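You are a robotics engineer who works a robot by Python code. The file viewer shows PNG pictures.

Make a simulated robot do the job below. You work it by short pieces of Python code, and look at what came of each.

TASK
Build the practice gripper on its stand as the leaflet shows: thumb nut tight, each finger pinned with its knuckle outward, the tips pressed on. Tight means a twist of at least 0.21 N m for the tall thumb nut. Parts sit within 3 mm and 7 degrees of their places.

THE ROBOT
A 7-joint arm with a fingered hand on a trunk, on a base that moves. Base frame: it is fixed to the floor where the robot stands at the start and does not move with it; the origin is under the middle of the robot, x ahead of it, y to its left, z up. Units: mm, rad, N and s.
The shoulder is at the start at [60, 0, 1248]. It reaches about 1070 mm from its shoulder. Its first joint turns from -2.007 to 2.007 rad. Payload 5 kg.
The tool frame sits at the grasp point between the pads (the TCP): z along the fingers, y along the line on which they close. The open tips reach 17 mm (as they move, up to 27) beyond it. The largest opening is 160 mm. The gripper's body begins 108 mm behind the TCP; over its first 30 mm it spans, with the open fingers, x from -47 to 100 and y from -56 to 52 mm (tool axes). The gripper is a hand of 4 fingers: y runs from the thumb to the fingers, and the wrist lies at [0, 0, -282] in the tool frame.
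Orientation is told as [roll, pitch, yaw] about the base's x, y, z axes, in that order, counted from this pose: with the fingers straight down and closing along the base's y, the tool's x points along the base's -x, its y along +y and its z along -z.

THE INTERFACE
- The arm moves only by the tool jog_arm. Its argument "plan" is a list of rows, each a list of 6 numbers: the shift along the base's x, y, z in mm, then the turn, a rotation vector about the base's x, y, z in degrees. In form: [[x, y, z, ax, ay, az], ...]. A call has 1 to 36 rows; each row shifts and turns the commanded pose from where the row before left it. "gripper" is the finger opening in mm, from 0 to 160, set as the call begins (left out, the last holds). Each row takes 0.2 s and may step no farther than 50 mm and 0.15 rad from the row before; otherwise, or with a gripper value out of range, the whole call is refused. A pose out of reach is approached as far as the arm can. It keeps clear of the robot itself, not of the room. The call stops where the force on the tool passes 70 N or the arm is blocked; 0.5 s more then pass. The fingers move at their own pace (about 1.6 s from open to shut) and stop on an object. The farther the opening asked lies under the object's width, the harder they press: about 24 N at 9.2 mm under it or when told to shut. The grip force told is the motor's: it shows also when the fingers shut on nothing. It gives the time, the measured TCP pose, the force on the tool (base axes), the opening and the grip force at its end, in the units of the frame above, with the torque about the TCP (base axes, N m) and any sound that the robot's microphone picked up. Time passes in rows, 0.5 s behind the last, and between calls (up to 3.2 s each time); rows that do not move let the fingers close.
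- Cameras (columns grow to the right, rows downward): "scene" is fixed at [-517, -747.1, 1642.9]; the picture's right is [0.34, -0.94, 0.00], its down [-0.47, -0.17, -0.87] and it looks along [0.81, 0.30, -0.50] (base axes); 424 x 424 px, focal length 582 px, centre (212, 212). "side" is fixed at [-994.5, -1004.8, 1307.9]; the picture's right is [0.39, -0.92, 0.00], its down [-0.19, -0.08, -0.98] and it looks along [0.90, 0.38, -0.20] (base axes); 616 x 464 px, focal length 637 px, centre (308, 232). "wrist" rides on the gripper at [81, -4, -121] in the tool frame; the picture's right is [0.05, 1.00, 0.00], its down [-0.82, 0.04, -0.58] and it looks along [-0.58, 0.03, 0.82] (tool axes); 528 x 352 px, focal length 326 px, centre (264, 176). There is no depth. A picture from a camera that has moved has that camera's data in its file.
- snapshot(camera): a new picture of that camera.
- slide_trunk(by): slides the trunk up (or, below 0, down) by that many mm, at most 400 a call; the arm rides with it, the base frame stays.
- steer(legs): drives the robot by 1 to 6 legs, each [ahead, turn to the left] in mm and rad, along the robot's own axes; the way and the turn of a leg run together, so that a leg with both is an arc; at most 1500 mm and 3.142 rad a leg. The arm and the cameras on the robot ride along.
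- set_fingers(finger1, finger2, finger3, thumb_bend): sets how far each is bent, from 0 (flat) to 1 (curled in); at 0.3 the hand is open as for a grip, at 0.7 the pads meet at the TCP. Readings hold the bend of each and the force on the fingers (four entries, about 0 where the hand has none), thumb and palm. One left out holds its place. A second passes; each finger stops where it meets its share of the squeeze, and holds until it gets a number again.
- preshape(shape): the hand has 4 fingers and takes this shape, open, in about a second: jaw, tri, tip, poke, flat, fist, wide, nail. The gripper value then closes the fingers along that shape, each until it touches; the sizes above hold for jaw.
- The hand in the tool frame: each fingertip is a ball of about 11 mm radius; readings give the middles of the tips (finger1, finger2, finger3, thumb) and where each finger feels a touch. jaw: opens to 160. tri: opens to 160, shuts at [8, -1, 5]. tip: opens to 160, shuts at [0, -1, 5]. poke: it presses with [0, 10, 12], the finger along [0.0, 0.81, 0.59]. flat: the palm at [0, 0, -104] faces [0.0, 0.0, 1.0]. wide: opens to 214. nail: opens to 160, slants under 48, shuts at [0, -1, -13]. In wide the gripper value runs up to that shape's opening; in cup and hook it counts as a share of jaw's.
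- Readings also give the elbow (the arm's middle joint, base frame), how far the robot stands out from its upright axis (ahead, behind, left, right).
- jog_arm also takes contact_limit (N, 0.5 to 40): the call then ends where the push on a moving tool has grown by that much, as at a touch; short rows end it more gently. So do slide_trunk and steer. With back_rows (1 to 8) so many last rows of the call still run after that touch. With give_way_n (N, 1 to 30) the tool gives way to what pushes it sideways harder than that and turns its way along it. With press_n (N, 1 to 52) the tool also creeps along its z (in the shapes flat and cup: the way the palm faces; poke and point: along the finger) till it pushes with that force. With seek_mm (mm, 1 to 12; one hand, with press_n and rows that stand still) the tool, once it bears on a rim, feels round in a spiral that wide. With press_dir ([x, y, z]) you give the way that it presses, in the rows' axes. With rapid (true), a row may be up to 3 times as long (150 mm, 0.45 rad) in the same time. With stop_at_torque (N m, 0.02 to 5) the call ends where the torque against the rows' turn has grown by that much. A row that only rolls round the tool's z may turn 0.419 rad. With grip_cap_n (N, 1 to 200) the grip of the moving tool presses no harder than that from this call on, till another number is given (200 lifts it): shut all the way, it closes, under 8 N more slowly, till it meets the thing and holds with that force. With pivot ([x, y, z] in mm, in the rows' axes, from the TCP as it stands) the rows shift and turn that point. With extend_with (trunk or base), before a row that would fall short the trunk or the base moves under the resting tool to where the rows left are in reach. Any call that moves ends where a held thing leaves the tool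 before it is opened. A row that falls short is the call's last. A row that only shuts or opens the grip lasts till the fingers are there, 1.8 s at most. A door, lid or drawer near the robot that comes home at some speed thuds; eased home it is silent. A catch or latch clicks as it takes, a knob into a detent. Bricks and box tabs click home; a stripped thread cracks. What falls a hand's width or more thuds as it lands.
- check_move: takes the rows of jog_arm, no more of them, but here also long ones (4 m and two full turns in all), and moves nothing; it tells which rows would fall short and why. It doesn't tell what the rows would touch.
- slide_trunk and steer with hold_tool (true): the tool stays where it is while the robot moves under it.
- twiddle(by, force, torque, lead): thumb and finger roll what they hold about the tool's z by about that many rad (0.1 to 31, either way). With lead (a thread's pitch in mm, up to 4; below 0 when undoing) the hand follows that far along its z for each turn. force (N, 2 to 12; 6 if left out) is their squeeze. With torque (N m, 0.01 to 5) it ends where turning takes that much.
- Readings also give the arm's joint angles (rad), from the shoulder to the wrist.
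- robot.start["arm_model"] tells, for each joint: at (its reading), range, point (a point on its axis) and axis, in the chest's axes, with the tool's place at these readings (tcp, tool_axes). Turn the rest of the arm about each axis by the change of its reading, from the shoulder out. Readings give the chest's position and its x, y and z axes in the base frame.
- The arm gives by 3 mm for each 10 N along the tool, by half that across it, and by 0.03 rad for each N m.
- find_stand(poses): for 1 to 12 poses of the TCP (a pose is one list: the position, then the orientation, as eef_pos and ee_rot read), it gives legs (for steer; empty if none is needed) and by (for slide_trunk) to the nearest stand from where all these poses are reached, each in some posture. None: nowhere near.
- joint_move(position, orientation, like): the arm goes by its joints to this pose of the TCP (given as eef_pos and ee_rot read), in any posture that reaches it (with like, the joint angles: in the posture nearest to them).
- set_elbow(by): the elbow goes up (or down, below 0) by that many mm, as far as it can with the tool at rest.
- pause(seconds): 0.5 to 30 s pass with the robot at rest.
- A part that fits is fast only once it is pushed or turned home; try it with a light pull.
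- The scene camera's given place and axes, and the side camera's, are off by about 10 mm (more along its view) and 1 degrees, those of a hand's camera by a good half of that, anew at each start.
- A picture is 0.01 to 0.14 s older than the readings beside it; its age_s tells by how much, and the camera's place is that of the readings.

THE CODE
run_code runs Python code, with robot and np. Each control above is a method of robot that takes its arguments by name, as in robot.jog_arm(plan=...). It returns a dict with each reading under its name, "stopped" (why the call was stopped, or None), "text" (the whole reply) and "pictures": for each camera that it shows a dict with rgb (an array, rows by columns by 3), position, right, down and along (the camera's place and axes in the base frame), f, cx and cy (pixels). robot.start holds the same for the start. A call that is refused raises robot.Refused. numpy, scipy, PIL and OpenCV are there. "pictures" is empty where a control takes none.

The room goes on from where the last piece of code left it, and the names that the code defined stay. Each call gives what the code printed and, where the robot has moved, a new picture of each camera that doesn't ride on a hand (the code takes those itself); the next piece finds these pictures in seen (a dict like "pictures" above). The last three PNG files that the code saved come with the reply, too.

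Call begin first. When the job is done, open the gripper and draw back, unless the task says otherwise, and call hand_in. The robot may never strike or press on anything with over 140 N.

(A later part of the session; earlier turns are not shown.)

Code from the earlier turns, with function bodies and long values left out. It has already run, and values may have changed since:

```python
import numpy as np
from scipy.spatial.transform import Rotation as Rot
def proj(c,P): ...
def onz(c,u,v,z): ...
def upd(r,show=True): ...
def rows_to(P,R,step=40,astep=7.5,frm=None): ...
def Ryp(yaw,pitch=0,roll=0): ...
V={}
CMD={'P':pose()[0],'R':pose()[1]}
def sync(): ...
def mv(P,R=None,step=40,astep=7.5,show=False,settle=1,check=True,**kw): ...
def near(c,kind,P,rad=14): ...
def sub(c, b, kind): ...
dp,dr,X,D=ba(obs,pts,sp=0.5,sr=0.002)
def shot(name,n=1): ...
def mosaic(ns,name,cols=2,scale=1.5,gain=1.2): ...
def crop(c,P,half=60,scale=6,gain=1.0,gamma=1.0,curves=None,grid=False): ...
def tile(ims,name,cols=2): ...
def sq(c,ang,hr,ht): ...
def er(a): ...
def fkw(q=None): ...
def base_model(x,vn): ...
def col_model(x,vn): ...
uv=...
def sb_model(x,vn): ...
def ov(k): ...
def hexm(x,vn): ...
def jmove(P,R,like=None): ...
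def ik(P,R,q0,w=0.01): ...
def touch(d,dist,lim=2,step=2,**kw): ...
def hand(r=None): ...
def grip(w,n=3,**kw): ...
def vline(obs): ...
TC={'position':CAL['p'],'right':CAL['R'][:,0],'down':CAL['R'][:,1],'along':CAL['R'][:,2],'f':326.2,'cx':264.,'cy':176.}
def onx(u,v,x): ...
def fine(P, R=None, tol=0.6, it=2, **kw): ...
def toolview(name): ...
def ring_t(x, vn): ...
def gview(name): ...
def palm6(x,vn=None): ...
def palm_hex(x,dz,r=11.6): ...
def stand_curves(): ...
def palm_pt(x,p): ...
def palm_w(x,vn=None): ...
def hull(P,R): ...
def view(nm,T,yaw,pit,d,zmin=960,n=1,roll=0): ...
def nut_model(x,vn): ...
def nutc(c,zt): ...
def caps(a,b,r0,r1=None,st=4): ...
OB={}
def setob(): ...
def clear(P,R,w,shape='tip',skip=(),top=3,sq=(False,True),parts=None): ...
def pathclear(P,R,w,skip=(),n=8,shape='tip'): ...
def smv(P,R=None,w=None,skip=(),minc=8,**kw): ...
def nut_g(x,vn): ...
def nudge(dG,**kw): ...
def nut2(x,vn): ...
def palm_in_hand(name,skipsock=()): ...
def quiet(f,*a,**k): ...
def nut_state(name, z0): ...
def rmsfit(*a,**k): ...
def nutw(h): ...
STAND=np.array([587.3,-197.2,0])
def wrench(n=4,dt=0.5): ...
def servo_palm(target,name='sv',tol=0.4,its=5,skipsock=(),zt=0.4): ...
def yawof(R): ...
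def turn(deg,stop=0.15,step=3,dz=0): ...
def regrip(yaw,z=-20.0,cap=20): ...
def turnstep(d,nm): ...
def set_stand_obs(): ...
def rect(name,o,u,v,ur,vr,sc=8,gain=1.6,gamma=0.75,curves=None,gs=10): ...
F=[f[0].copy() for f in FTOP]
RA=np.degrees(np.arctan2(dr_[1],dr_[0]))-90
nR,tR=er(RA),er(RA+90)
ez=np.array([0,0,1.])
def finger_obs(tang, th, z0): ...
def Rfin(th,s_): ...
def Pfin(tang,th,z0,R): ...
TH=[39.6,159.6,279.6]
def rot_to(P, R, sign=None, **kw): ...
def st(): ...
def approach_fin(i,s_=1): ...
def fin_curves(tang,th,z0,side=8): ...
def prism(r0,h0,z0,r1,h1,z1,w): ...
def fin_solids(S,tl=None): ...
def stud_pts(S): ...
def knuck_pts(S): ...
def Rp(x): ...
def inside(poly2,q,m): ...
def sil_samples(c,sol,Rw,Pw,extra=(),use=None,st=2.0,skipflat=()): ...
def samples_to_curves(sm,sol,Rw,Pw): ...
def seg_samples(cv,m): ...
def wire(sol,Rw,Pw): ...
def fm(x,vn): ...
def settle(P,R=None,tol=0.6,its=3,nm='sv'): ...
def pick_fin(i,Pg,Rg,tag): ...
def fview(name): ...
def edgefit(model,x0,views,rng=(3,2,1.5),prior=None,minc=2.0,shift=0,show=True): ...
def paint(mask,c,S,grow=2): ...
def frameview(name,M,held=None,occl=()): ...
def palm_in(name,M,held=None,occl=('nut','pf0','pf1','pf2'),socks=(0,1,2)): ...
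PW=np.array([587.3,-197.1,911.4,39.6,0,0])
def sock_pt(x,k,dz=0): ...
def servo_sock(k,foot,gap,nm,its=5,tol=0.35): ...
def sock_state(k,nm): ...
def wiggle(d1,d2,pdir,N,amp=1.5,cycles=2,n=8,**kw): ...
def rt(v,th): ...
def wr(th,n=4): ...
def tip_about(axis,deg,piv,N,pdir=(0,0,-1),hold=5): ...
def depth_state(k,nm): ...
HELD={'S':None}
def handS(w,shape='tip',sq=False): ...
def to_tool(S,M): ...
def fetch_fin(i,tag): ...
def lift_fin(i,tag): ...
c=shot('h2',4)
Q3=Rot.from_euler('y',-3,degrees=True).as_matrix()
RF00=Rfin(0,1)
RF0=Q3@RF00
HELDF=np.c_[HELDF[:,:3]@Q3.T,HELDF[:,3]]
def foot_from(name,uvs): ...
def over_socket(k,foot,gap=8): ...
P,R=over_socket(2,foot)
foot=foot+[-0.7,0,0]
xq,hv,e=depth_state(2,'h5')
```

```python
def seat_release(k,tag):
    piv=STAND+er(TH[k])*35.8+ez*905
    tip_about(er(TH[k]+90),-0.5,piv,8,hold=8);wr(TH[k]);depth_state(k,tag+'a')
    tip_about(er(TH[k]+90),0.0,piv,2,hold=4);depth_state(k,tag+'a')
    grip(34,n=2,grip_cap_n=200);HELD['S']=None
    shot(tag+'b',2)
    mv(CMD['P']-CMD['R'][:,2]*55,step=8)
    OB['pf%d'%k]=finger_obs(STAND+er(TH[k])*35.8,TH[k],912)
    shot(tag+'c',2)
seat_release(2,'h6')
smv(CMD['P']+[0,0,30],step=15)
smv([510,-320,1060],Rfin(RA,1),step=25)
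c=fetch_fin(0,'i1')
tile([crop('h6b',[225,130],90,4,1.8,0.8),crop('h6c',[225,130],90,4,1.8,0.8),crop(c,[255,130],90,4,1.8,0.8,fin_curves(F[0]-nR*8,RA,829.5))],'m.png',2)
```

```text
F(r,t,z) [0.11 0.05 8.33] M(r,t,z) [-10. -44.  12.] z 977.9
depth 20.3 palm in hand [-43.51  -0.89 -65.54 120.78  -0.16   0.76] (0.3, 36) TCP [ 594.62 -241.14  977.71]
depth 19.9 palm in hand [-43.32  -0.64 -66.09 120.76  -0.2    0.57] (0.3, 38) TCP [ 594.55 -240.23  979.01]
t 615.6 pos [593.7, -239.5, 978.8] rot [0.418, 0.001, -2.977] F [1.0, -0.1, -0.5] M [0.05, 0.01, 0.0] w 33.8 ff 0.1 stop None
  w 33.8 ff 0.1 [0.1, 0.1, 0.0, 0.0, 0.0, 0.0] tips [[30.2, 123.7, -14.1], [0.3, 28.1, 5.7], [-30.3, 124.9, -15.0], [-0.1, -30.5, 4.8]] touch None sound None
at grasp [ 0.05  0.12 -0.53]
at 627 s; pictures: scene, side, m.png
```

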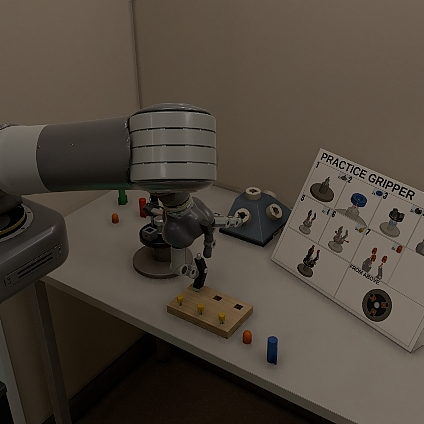

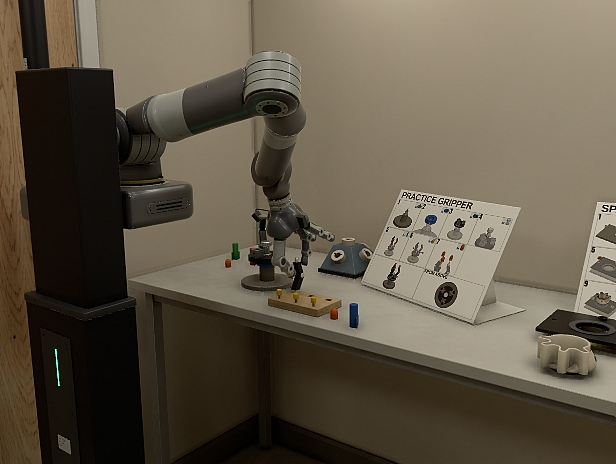

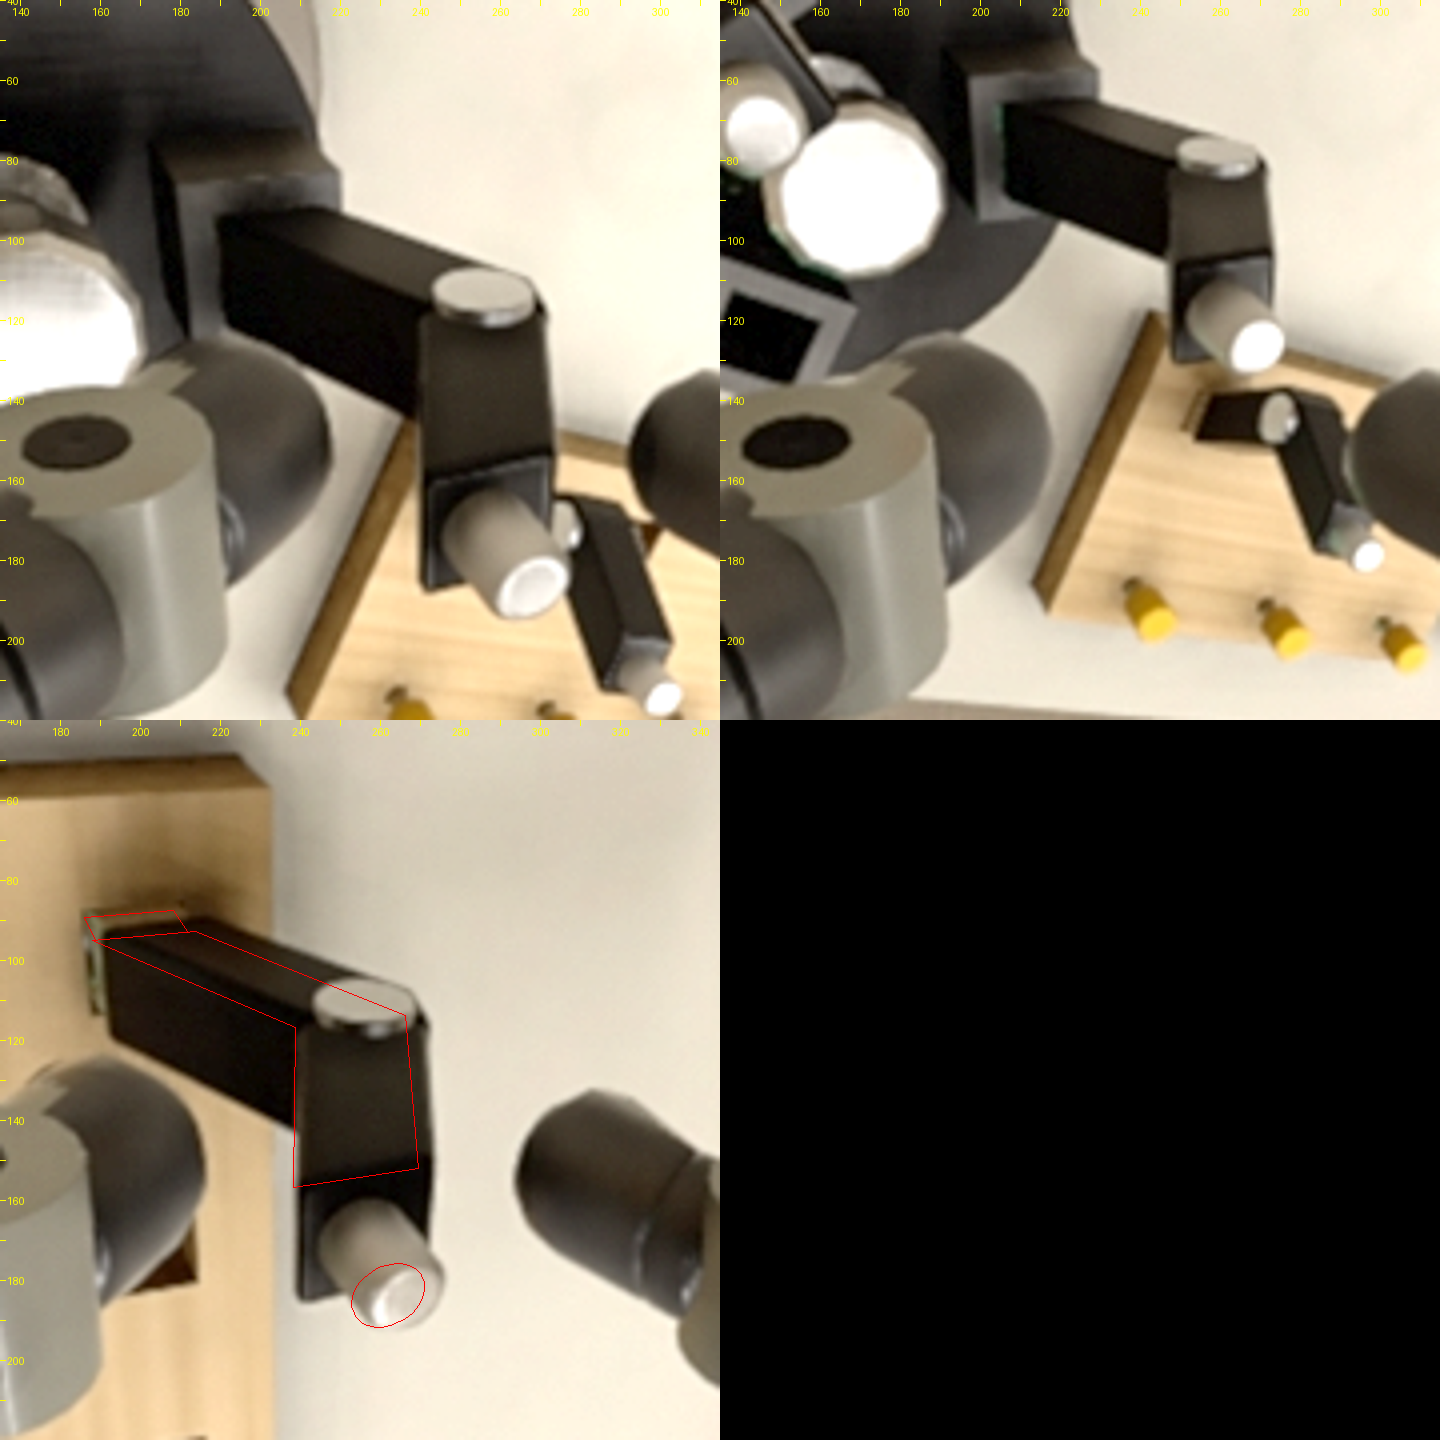

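```python
mv(CMD['P']+CMD['R']@np.array([1.0,0.6,0]),check=False)
lift_fin(0,'i')
rot_to([500,-300,1040],Rfin(260,1),w=14)
upd(robot.pause(seconds=2),False)
c=shot('i2',4)
tile([crop(c,[205,100],40,14,1.6,0.8)],'m.png',1)
```

```text
t 629.9 pos [498.0, -335.0, 892.4] rot [0.359, -0.003, -1.818] F [0.0, -0.1, -0.1] M [0.02, -0.04, 0.01] w 12.1 ff 17.8 stop None
  w 12.1 ff 17.8 [0.0, 16.6, 0.1, 0.0, 16.7, 0.0] tips [[30.0, 96.5, 3.4], [-0.7, 15.0, 5.8], [-29.7, 107.4, -1.7], [-0.6, -18.3, 4.3]] touch [None, [0.1, 7.5, 6.0], None, [0.2, -8.7, 3.8]] sound None
  w 12.1 ff 18.1 [0.0, 16.6, 0.0, 0.0, 16.7, 0.1] tips [[30.0, 96.5, 3.4], [-0.7, 15.0, 5.8], [-29.7, 107.4, -1.7], [-0.6, -18.3, 4.3]] touch [None, [0.0, 8.6, 6.1], None, [0.3, -8.3, 4.4]] sound None
at 640 s; pictures: scene, side, m.png
```

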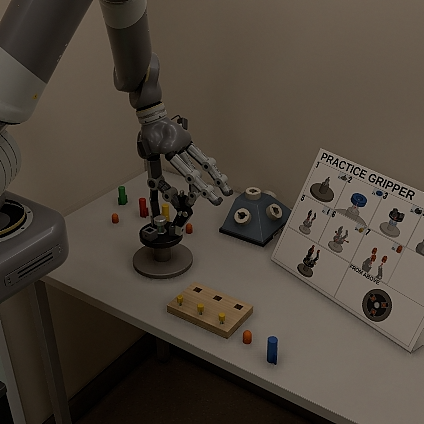

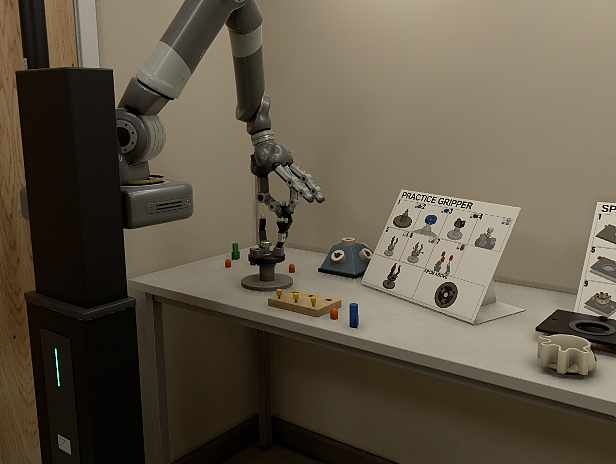

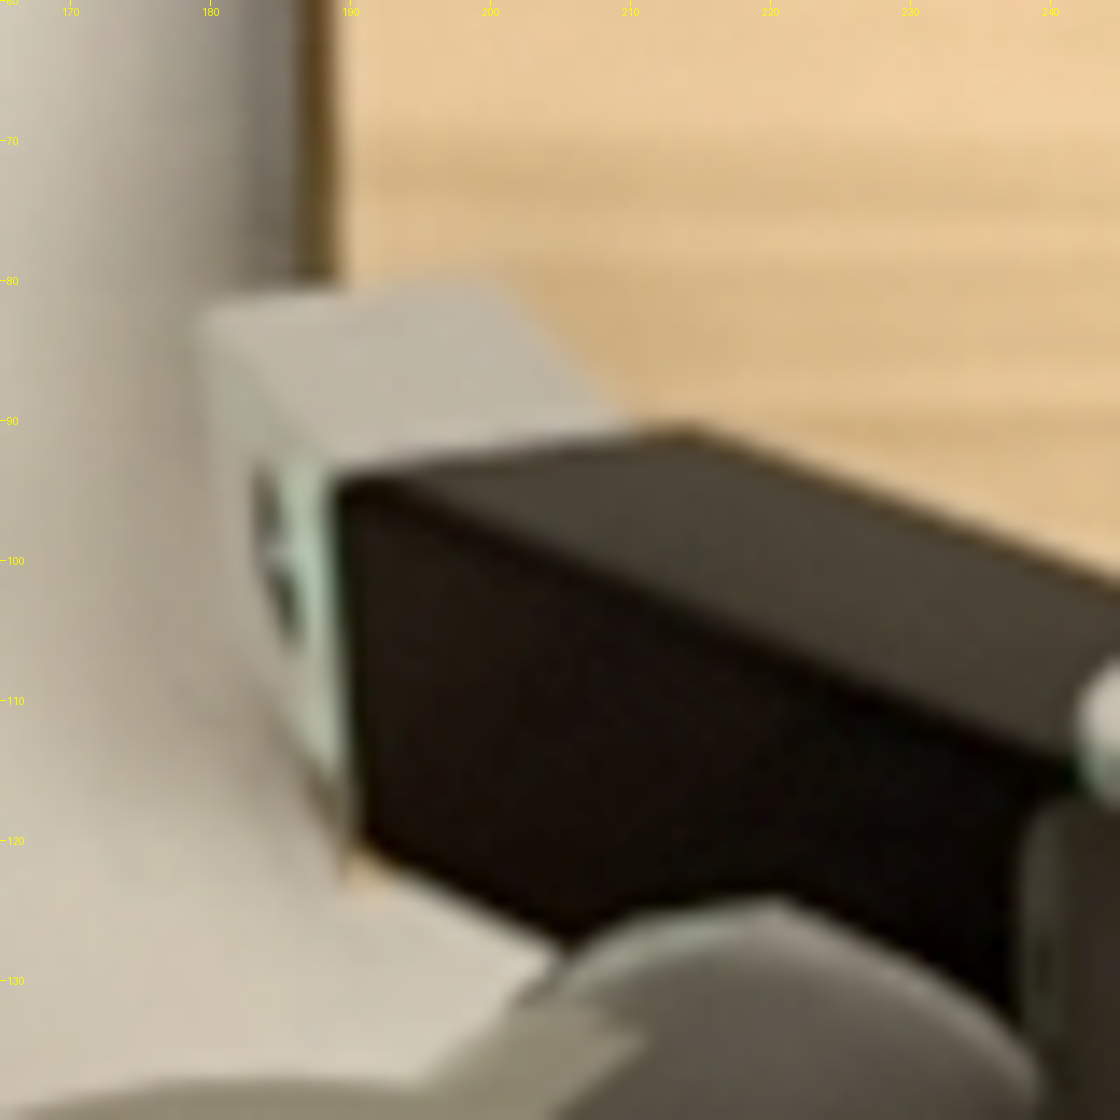

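```python
Q3=Rot.from_euler('y',-3.7,degrees=True).as_matrix();RF0=Q3@RF00
foot=foot_from('i2',[(179.2,81.6),(199.6,79.4)]);print(foot)
P,R=over_socket(1,foot);print(P)
rot_to(P+[-15,0,35],R,w=14);st()
r=smv(P+[0,0,12],step=6,contact_limit=3,w=14,skip=('sock1',),minc=3)
r=smv(P,step=4,contact_limit=3,w=14,skip=('sock1',),minc=3);st()
xq,hv=servo_sock(1,foot,3,'i3',its=3,tol=0.5)
tile([crop(hv,[195,95],45,14,1.8,0.8,[c for c,m in palm6(xq)]+[sq(foot,0,6.45,7.5)])],'m.png',1)
```

```text
[ -8.48   0.78 -86.53]
[ 546.07 -181.03 1005.93]
cerr [-0.67 -0.87  0.97  0.27  0.06 -0.44] q [0.955, 1.133, 1.393, 1.934, 2.862, -1.826, 1.494] elbow [307.3, -415.1, 1404.8]
cerr [-0.57 -1.17 -1.23  0.32  0.04 -0.33] q [0.904, 1.208, 1.342, 1.89, 2.78, -1.803, 1.491] elbow [330.0, -417.5, 1378.1]
0 [ 0.45 -0.25 -4.57] 0.4 (0.26, 41)
1 [-1.13  0.29  0.05] 0.5 (0.19, 42)
2 [ 0.48 -0.15 -1.22] -0.1 (0.39, 41)
at 648 s; pictures: scene, side, m.png
```

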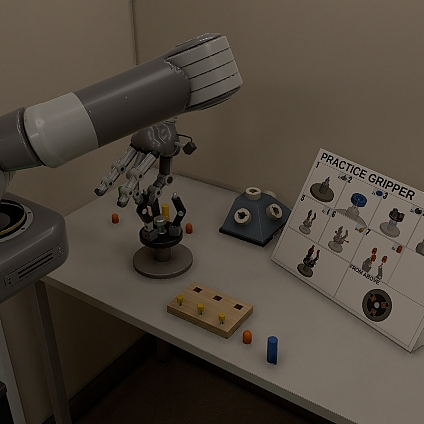

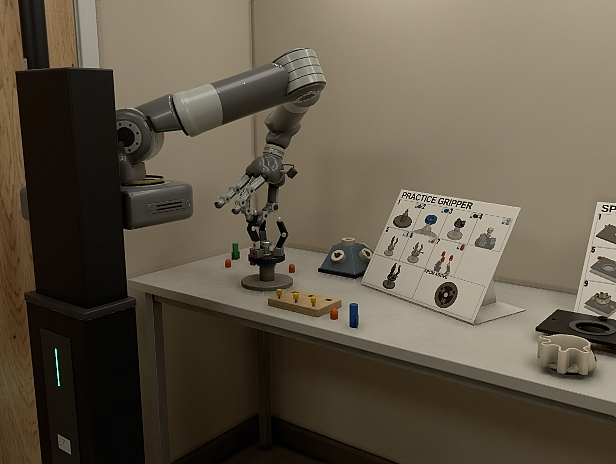

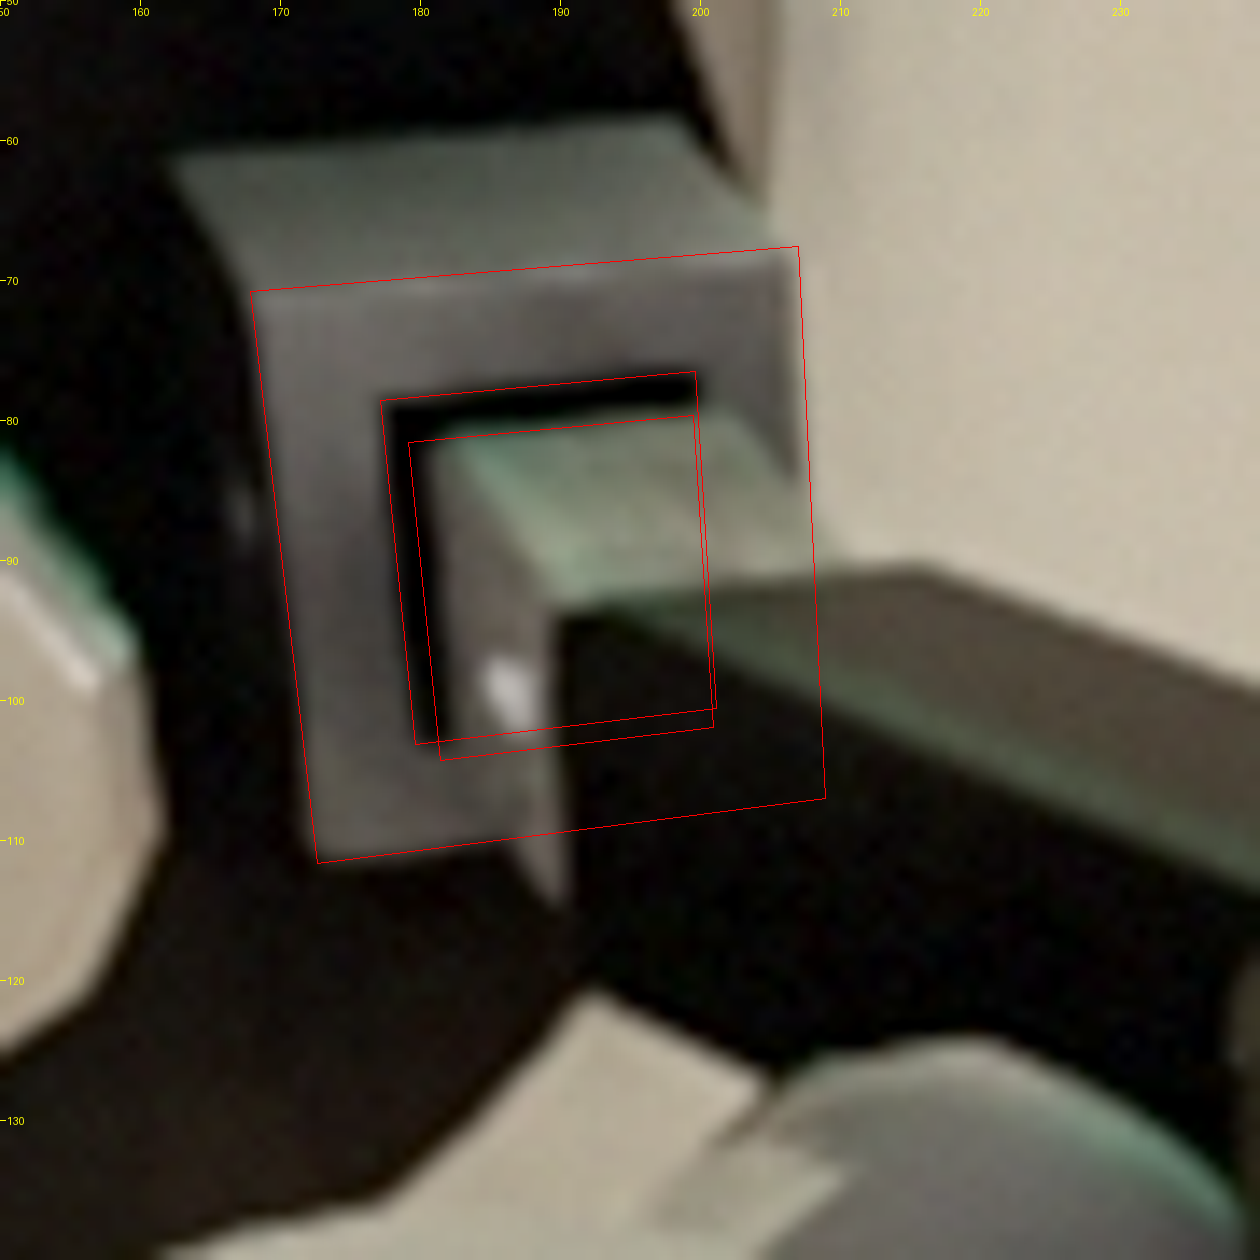

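```python
foot=foot+[1.0,0.2,0]
mv(CMD['P']+er(TH[1])*-0.4+er(TH[1]+90)*-0.3+[0,0,-1],check=False)
r=touch([0,0,-1],28,lim=4,step=1);hand();wr(TH[1])
xq,hv,e=depth_state(1,'i5')
if e[2]>18.5: seat_release(1,'i6')
tile([crop(k,[225,130],90,4,1.8,0.8) for k in('i5','i6b','i6c') if k in V],'m.png',2)
```

```text
t 654.1 pos [546.5, -181.3, 978.1] rot [0.423, -0.005, 1.209] F [0.4, -1.0, 2.0] M [-0.02, -0.06, -0.01] w 12.2 ff 18.1 stop stopped in row 27: the force on the tool changed by as much as was asked; the commanded pose now lies on the row's line, as far along as the tool got
  w 12.2 ff 18.1 [0.0, 17.7, 0.0, 0.0, 17.5, 0.0] tips [[30.2, 95.4, 3.7], [-0.8, 16.7, 4.9], [-29.7, 107.4, -1.7], [0.0, -17.4, 4.4]] touch [None, [-0.1, 7.9, 4.6], None, [-0.7, -7.8, 3.5]] sound None
   F(r,t,z) [-0.95  0.41  0.72] M(r,t,z) [14. 34.  0.] z 979.5
depth 18.6 palm in hand [ -42.52    1.21  -67.91 -121.54    0.26   -0.  ] (0.3, 27) TCP [ 546.51 -181.44  979.1 ]
   F(r,t,z) [-0.02  0.85  6.7 ] M(r,t,z) [29. 16. -5.] z 977.3
depth 20.6 palm in hand [ -43.17    0.82  -65.58 -119.18    0.24    0.56] (0.27, 29) TCP [ 546.48 -181.85  977.71]
depth 20.4 palm in hand [ -42.98    0.85  -65.78 -120.08    0.24    0.55] (0.33, 26) TCP [ 546.9  -181.86  977.77]
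t 663.4 pos [546.2, -182.0, 977.0] rot [0.434, -0.005, 1.209] F [0.0, -0.7, -0.2] M [0.07, 0.05, -0.01] w 33.6 ff 0.1 stop None
  w 33.6 ff 0.1 [0.0, 0.0, 0.0, 0.0, 0.0, 0.1] tips [[30.3, 123.5, -13.6], [-0.2, 27.7, 7.6], [-30.4, 120.9, -10.8], [0.2, -28.8, 3.6]] touch None sound None
at 666 s; pictures: scene, side, m.png
```

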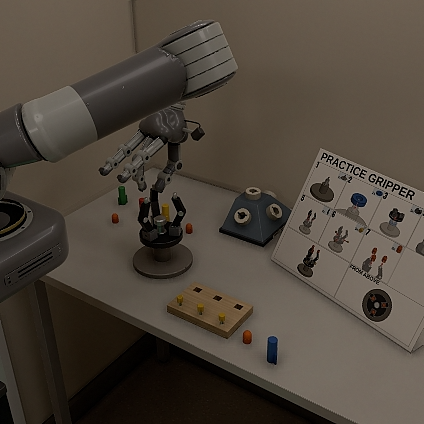

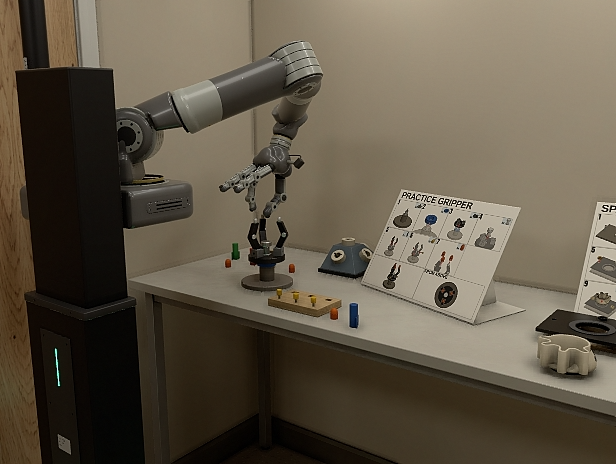

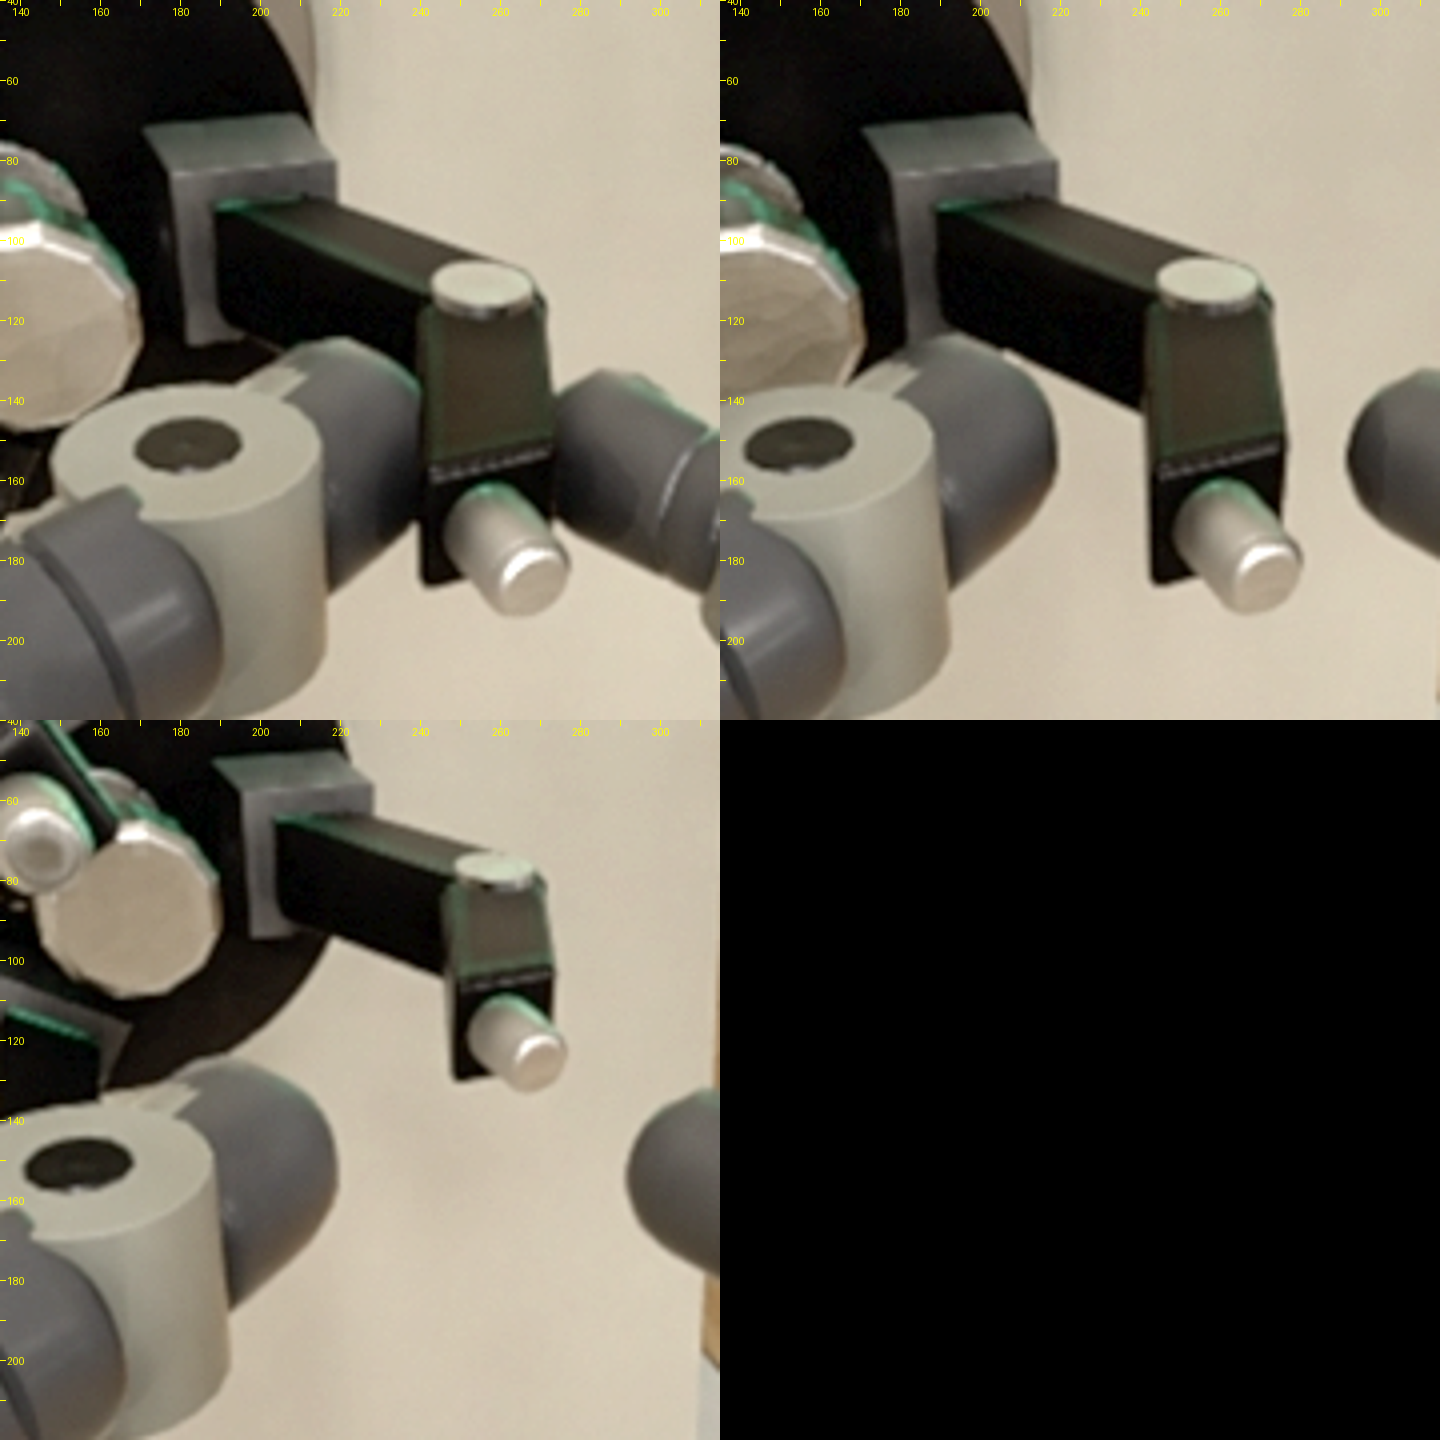

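```python
QX=Rot.from_euler('x',-3.3,degrees=True).as_matrix()
AL=55
MP=Ryp(180,AL-90)@QX          # tool -> (radial,tangential,up) at insertion
PIN0=np.array([0,-0.5,4.9])
def Rpick(yaw): return Ryp(yaw,AL)@QX
def Rins(k): return Rot.from_euler('z',TH[k],degrees=True).as_matrix()@MP
smv(CMD['P']+[0,0,30],step=15)
for nm in('pin1','pin2','pin3'):
    for yaw in(76,95,110):
        R=Rpick(yaw);P=X[nm]+[0,0,1.5]-R@PIN0
        print(nm,yaw,clear(P,R,28,skip=(nm,),top=4),robot.check_move(plan=rows_to(P,R,frm=(CMD['P'],CMD['R'])))['text'][:150].split('\n')[0])
for k in range(3):
    R=Rins(k)
    for rr in(90,61):
        P=STAND+er(TH[k])*rr+ez*900.4-R@PIN0
        print(k,rr,clear(P,R,14,top=4),hull(P,R),robot.check_move(plan=rows_to(P,R,frm=(CMD['P'],CMD['R'])))['text'][:200].split('\n')[0])
```

```text
Traceback (most recent call last):
  File "code93", line 8, in <module>
    smv(CMD['P']+[0,0,30],step=15)
    ~~~^^^^^^^^^^^^^^^^^^^^^^^^^^^
  File "code51", line 13, in smv
    return mv(P,R,**kw)
  File "code11", line 13, in mv
    if 'every row is in reach' not in t: raise RuntimeError('CHECK '+t[:500])
                                         ^^^^^^^^^^^^^^^^^^^^^^^^^^^^^^^^^^^^
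RuntimeError: CHECK would fall short: row 2 (row 2: joint 5 at its end (1 is at the shoulder); short by 14.0 mm and 0.0 rad; another posture of the arm reaches the last pose; with extend_with the robot looks for a place from which the rows are in reach)
fingertips at the last pose, as now bent (base frame): [[459.0, -180.0, 1122.0], [543.0, -179.0, 1062.0], [480.0, -124.0, 1120.0], [592.0, -198.0, 1041.0]]
at 666 s; pictures: scene, side
```

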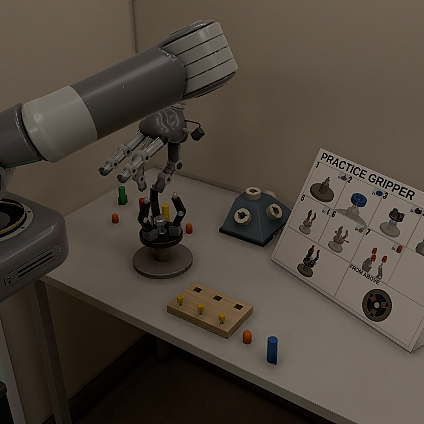

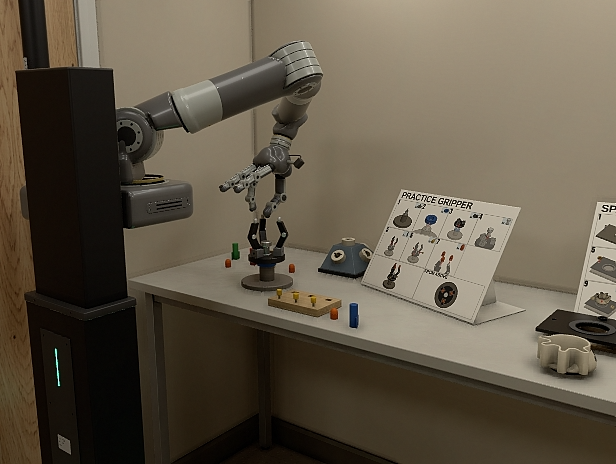

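```python
smv([545,-200,1065],Ryp(76),step=15);st()
def chk(P,R,frm=None):
    rows=rows_to(P,R,frm=frm or (CMD['P'],CMD['R']))
    return robot.check_move(plan=rows[:36])['text'][:220].split('\n')[0]
for nm in('pin1','pin2','pin3'):
    for yaw in(76,95,110):
        R=Rpick(yaw);P=X[nm]+[0,0,1.5]-R@PIN0
        print(nm,yaw,clear(P,R,28,skip=(nm,),top=4),chk(P,R))
for k in range(3):
    R=Rins(k)
    for rr in(90,61):
        P=STAND+er(TH[k])*rr+ez*900.4-R@PIN0
        print(k,rr,clear(P,R,14,top=4),hull(P,R),chk(P,R))
```

```text
cerr [ 0.7  -1.5  -2.8   0.33 -0.08 -0.03] q [1.175, 1.126, 1.625, 2.208, 2.447, -1.607, 1.468] elbow [237.2, -436.8, 1417.7]
pin1 76 [(3.9, 'body', 'pf1'), (5.4, 'f3', 'table'), (7.6, 'th', 'board'), (13.7, 'f2', 'board')] every row is in reach
pin1 95 [(5.4, 'f3', 'table'), (7.6, 'th', 'board'), (13.1, 'f2', 'board'), (24.2, 'th', 'table')] every row is in reach
pin1 110 [(5.4, 'f3', 'table'), (7.4, 'th', 'board'), (12.0, 'f2', 'board'), (24.2, 'th', 'table')] every row is in reach
pin2 76 [(1.4, 'body', 'pf1'), (5.7, 'f3', 'table'), (7.9, 'th', 'board'), (14.0, 'f2', 'board')] every row is in reach
pin2 95 [(5.7, 'f3', 'table'), (8.0, 'th', 'board'), (13.5, 'f2', 'board'), (19.3, 'th', 'pin1')] every row is in reach
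pin2 110 [(5.7, 'f3', 'table'), (7.6, 'th', 'board'), (7.9, 'th', 'pin1'), (12.3, 'f2', 'board')] every row is in reach
pin3 76 [(5.6, 'f3', 'table'), (8.0, 'th', 'board'), (9.1, 'body', 'pf1'), (14.0, 'f2', 'board')] every row is in reach
pin3 95 [(5.6, 'f3', 'table'), (8.0, 'th', 'board'), (13.4, 'f2', 'board'), (19.2, 'th', 'pin2')] every row is in reach
pin3 110 [(5.6, 'f3', 'table'), (7.6, 'th', 'board'), (7.8, 'th', 'pin2'), (12.1, 'f2', 'board')] every row is in reach
0 90 [(29.5, 'th', 'disc'), (29.8, 'th', 'sock0'), (31.4, 'f2', 'disc'), (31.7, 'f2', 'sock0')] {'back': 200, 'left': 115, 'zmin': 857, 'leaf': 162} every row is in reach
0 61 [(2.1, 'th', 'sock0'), (3.7, 'f2', 'sock0'), (5.6, 'th', 'disc'), (7.5, 'f2', 'disc')] {'back': 217, 'left': 138, 'zmin': 857, 'leaf': 135} every row is in reach
1 90 [(29.8, 'th', 'sock1'), (30.3, 'th', 'disc'), (31.7, 'f2', 'sock1'), (32.2, 'f2', 'disc')] {'back': 454, 'left': 259, 'zmin': 857, 'leaf': 278} would fall short: row 8, 9, 10, 11, 12, 13, 14 (row 8: joint 4 at its end (1 is at the shoulder); short by 11.0 mm and 0.105 rad; the last pose is in reach with the trunk moved by -350.0 mm; with extend_with the robot lo
1 61 [(2.1, 'th', 'sock1'), (3.7, 'f2', 'sock1'), (6.2, 'th', 'disc'), (8.1, 'f2', 'disc')] {'back': 425, 'left': 262, 'zmin': 857, 'leaf': 249} would fall short: row 9, 10, 11, 12, 13, 14 (row 9: joint 4 at its end (1 is at the shoulder); short by 11.0 mm and 0.105 rad; the last pose is in reach with the trunk moved by 100.0 mm; with extend_with the robot looks 
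2 90 [(29.8, 'th', 'disc'), (29.8, 'th', 'sock2'), (31.7, 'f2', 'sock2'), (31.9, 'f2', 'disc')] {'back': 226, 'left': 400, 'zmin': 857, 'leaf': 64} every row is in reach
2 61 [(2.1, 'th', 'sock2'), (3.7, 'f2', 'sock2'), (5.7, 'th', 'disc'), (7.9, 'f2', 'disc')] {'back': 237, 'left': 374, 'zmin': 857, 'leaf': 83} every row is in reach
at 667 s; pictures: scene, side
```

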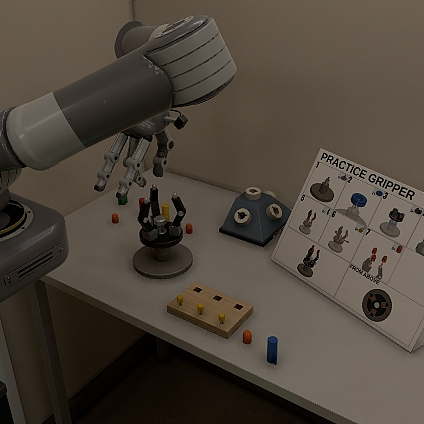

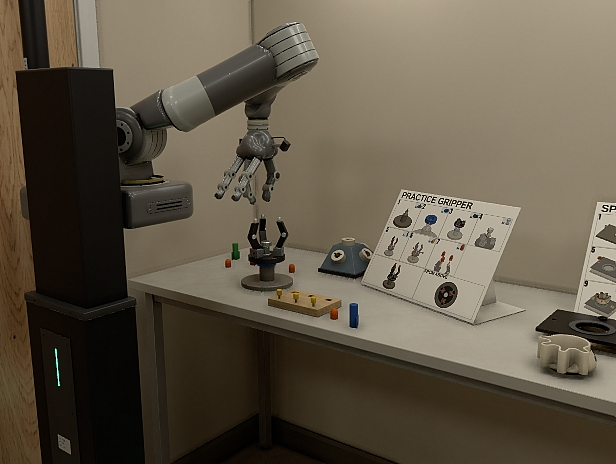

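```python
def pin_sil(c,head,axis,name,L=13.3,r=6.6):
    # outline samples of the head: convex hull of its two end circles
    a=np.array(axis,float);a/=np.linalg.norm(a);u=np.cross(a,[0.3,0.9,0.1]);u/=np.linalg.norm(u);v=np.cross(a,u)
    t=np.linspace(0,2*np.pi,37)[:,None];ring=r*(u*np.cos(t)+v*np.sin(t))
    return [head-a*L/2+ring,head+a*L/2+ring]
def ycent(c,P,rad=25):
    b=near(c,'y',P,rad);return None if b is None else np.array(sub(c,b,'y'))
def approach_pin(nm):
    R=Rpick(95);Pg=X[nm]+[0,0,1.5]-R@PIN0
    smv([Pg[0],Pg[1],1050],Ryp(95),gripper=30)
    smv(Pg+[0,0,90],R,step=20);st()
    smv(Pg+[0,0,25],R,step=10,contact_limit=3,skip=(nm,),minc=4);st()
    return Pg,R
Pg,Rg=approach_pin('pin1')
c=settle(Pg+[0,0,25],nm='j0',its=2);c=shot('j0',2)
uv=ycent(c,X['pin1']);print(uv,proj(c,X['pin1']),onz(c,*uv,X['pin1'][2]),X['pin1'])
mosaic(['j0'],'m.png',1,2.5,1.3)
```

```text
Traceback (most recent call last):
  File "code95", line 15, in <module>
    Pg,Rg=approach_pin('pin1')
          ~~~~~~~~~~~~^^^^^^^^
  File "code95", line 12, in approach_pin
    smv(Pg+[0,0,90],R,step=20);st()
    ~~~^^^^^^^^^^^^^^^^^^^^^^^
  File "code51", line 13, in smv
    return mv(P,R,**kw)
  File "code11", line 13, in mv
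    if 'every row is in reach' not in t: raise RuntimeError('CHECK '+t[:500])
                                         ^^^^^^^^^^^^^^^^^^^^^^^^^^^^^^^^^^^^
RuntimeError: CHECK would fall short: row 4, 5, 6, 7, 8 (row 4: joint 4 at its end (1 is at the shoulder); short by 15.0 mm and 0.122 rad; another posture of the arm reaches the last pose; with extend_with the robot looks for a place from which the rows are in reach)
fingertips at the last pose, as now bent (base frame): [[303.0, -323.0, 965.0], [397.0, -317.0, 926.0], [298.0, -287.0, 916.0], [451.0, -314.0, 926.0]]
at 669 s; pictures: scene, side
```

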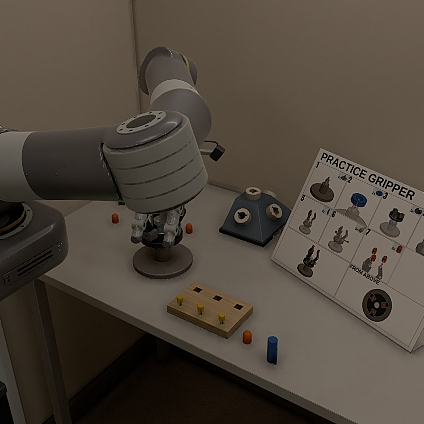

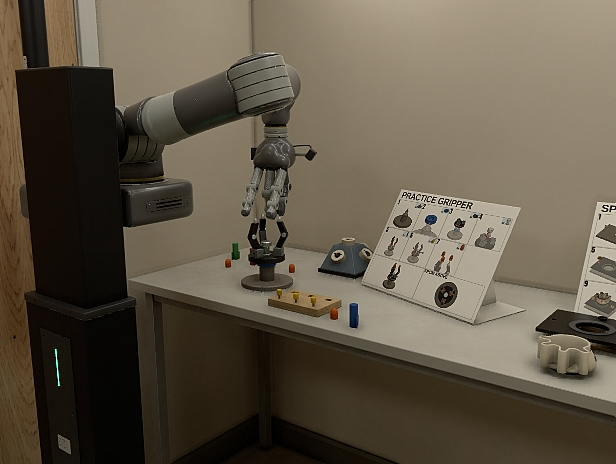

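```python
r=upd(robot.steer(legs=[[-110,0]]));print(r['robot x, y, heading'],r['joint angles']);sync()
smv([440,-320,1040],Ryp(95));st()
for nm in('pin1','pin3'):
    R=Rpick(95);P=X[nm]+[0,0,1.5]-R@PIN0;print(nm,chk(P+[0,0,90],R))
for k in range(3):
    R=Rins(k);P=STAND+er(TH[k])*95+ez*900.4-R@PIN0;print(k,chk(P,R))
```

```text
t 669.9 pos [319.1, -284.5, 1050.0] rot [-0.001, -0.008, 1.655] F [1.8, -0.4, -0.2] M [0.01, 0.08, -0.01] w 30.0 ff 0.0 stop None
[-12.3, -55.9, -0.261] [1.66, 1.337, 1.731, 2.395, 2.423, -1.815, 0.97]
cerr [ 1.2   2.3   0.2  -0.06 -0.   -0.06] q [1.353, 1.36, 1.623, 2.051, 2.363, -1.84, 0.934] elbow [69.8, -449.1, 1337.8]
pin1 every row is in reach
pin3 every row is in reach
0 every row is in reach
1 every row is in reach
2 every row is in reach
at 671 s; pictures: scene, side
```

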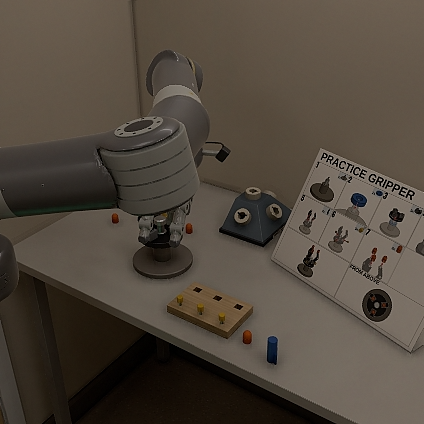

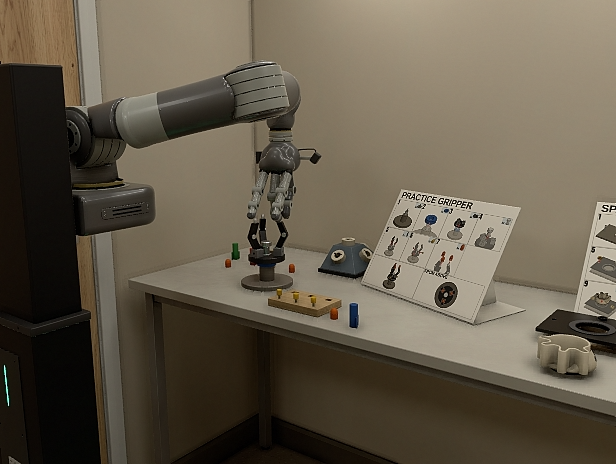

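```python
r=upd(robot.set_elbow(by=150));print(r['elbow'],r['joint angles'])
def approach_pin(nm):
    R=Rpick(95);Pg=X[nm]+[0,0,1.5]-R@PIN0
    smv(Pg+[0,0,90],R,step=20,gripper=30);st()
    smv(Pg+[0,0,25],R,step=10,contact_limit=3,skip=(nm,),minc=4);st()
    return Pg,R
Pg,Rg=approach_pin('pin1')
c=settle(Pg+[0,0,25],nm='j0',its=2);c=shot('j0',2)
uv=ycent(c,X['pin1']);print(uv,proj(c,X['pin1']),onz(c,*uv,X['pin1'][2]),X['pin1'])
mosaic(['j0'],'m.png',1,2.5,1.3)
```

```text
t 673.1 pos [441.6, -317.5, 1039.9] rot [-0.002, 0.002, 1.657] F [0.2, -0.1, -0.1] M [0.04, -0.03, -0.02] w 30.3 ff 0.0 stop None
[85.8, -379.2, 1482.4] [1.304, 0.895, 1.321, 2.053, 2.477, -1.285, 0.538]
cerr [ 2.7   1.32  0.29 -0.05 -0.12  0.28] q [0.335, 0.969, 0.578, 2.251, 1.871, -1.696, 1.923] elbow [334.0, -240.3, 1444.9]
cerr [ 0.5   1.42 -0.51  0.   -0.05  0.3 ] q [0.286, 1.138, 0.499, 2.164, 1.792, -1.705, 2.009] elbow [368.6, -239.8, 1382.1]
[253.51 173.11] [253.76 174.68] [ 423.9  -316.23  835.59] [ 423.67 -315.32  835.59]
at 680 s; pictures: scene, side, m.png
```

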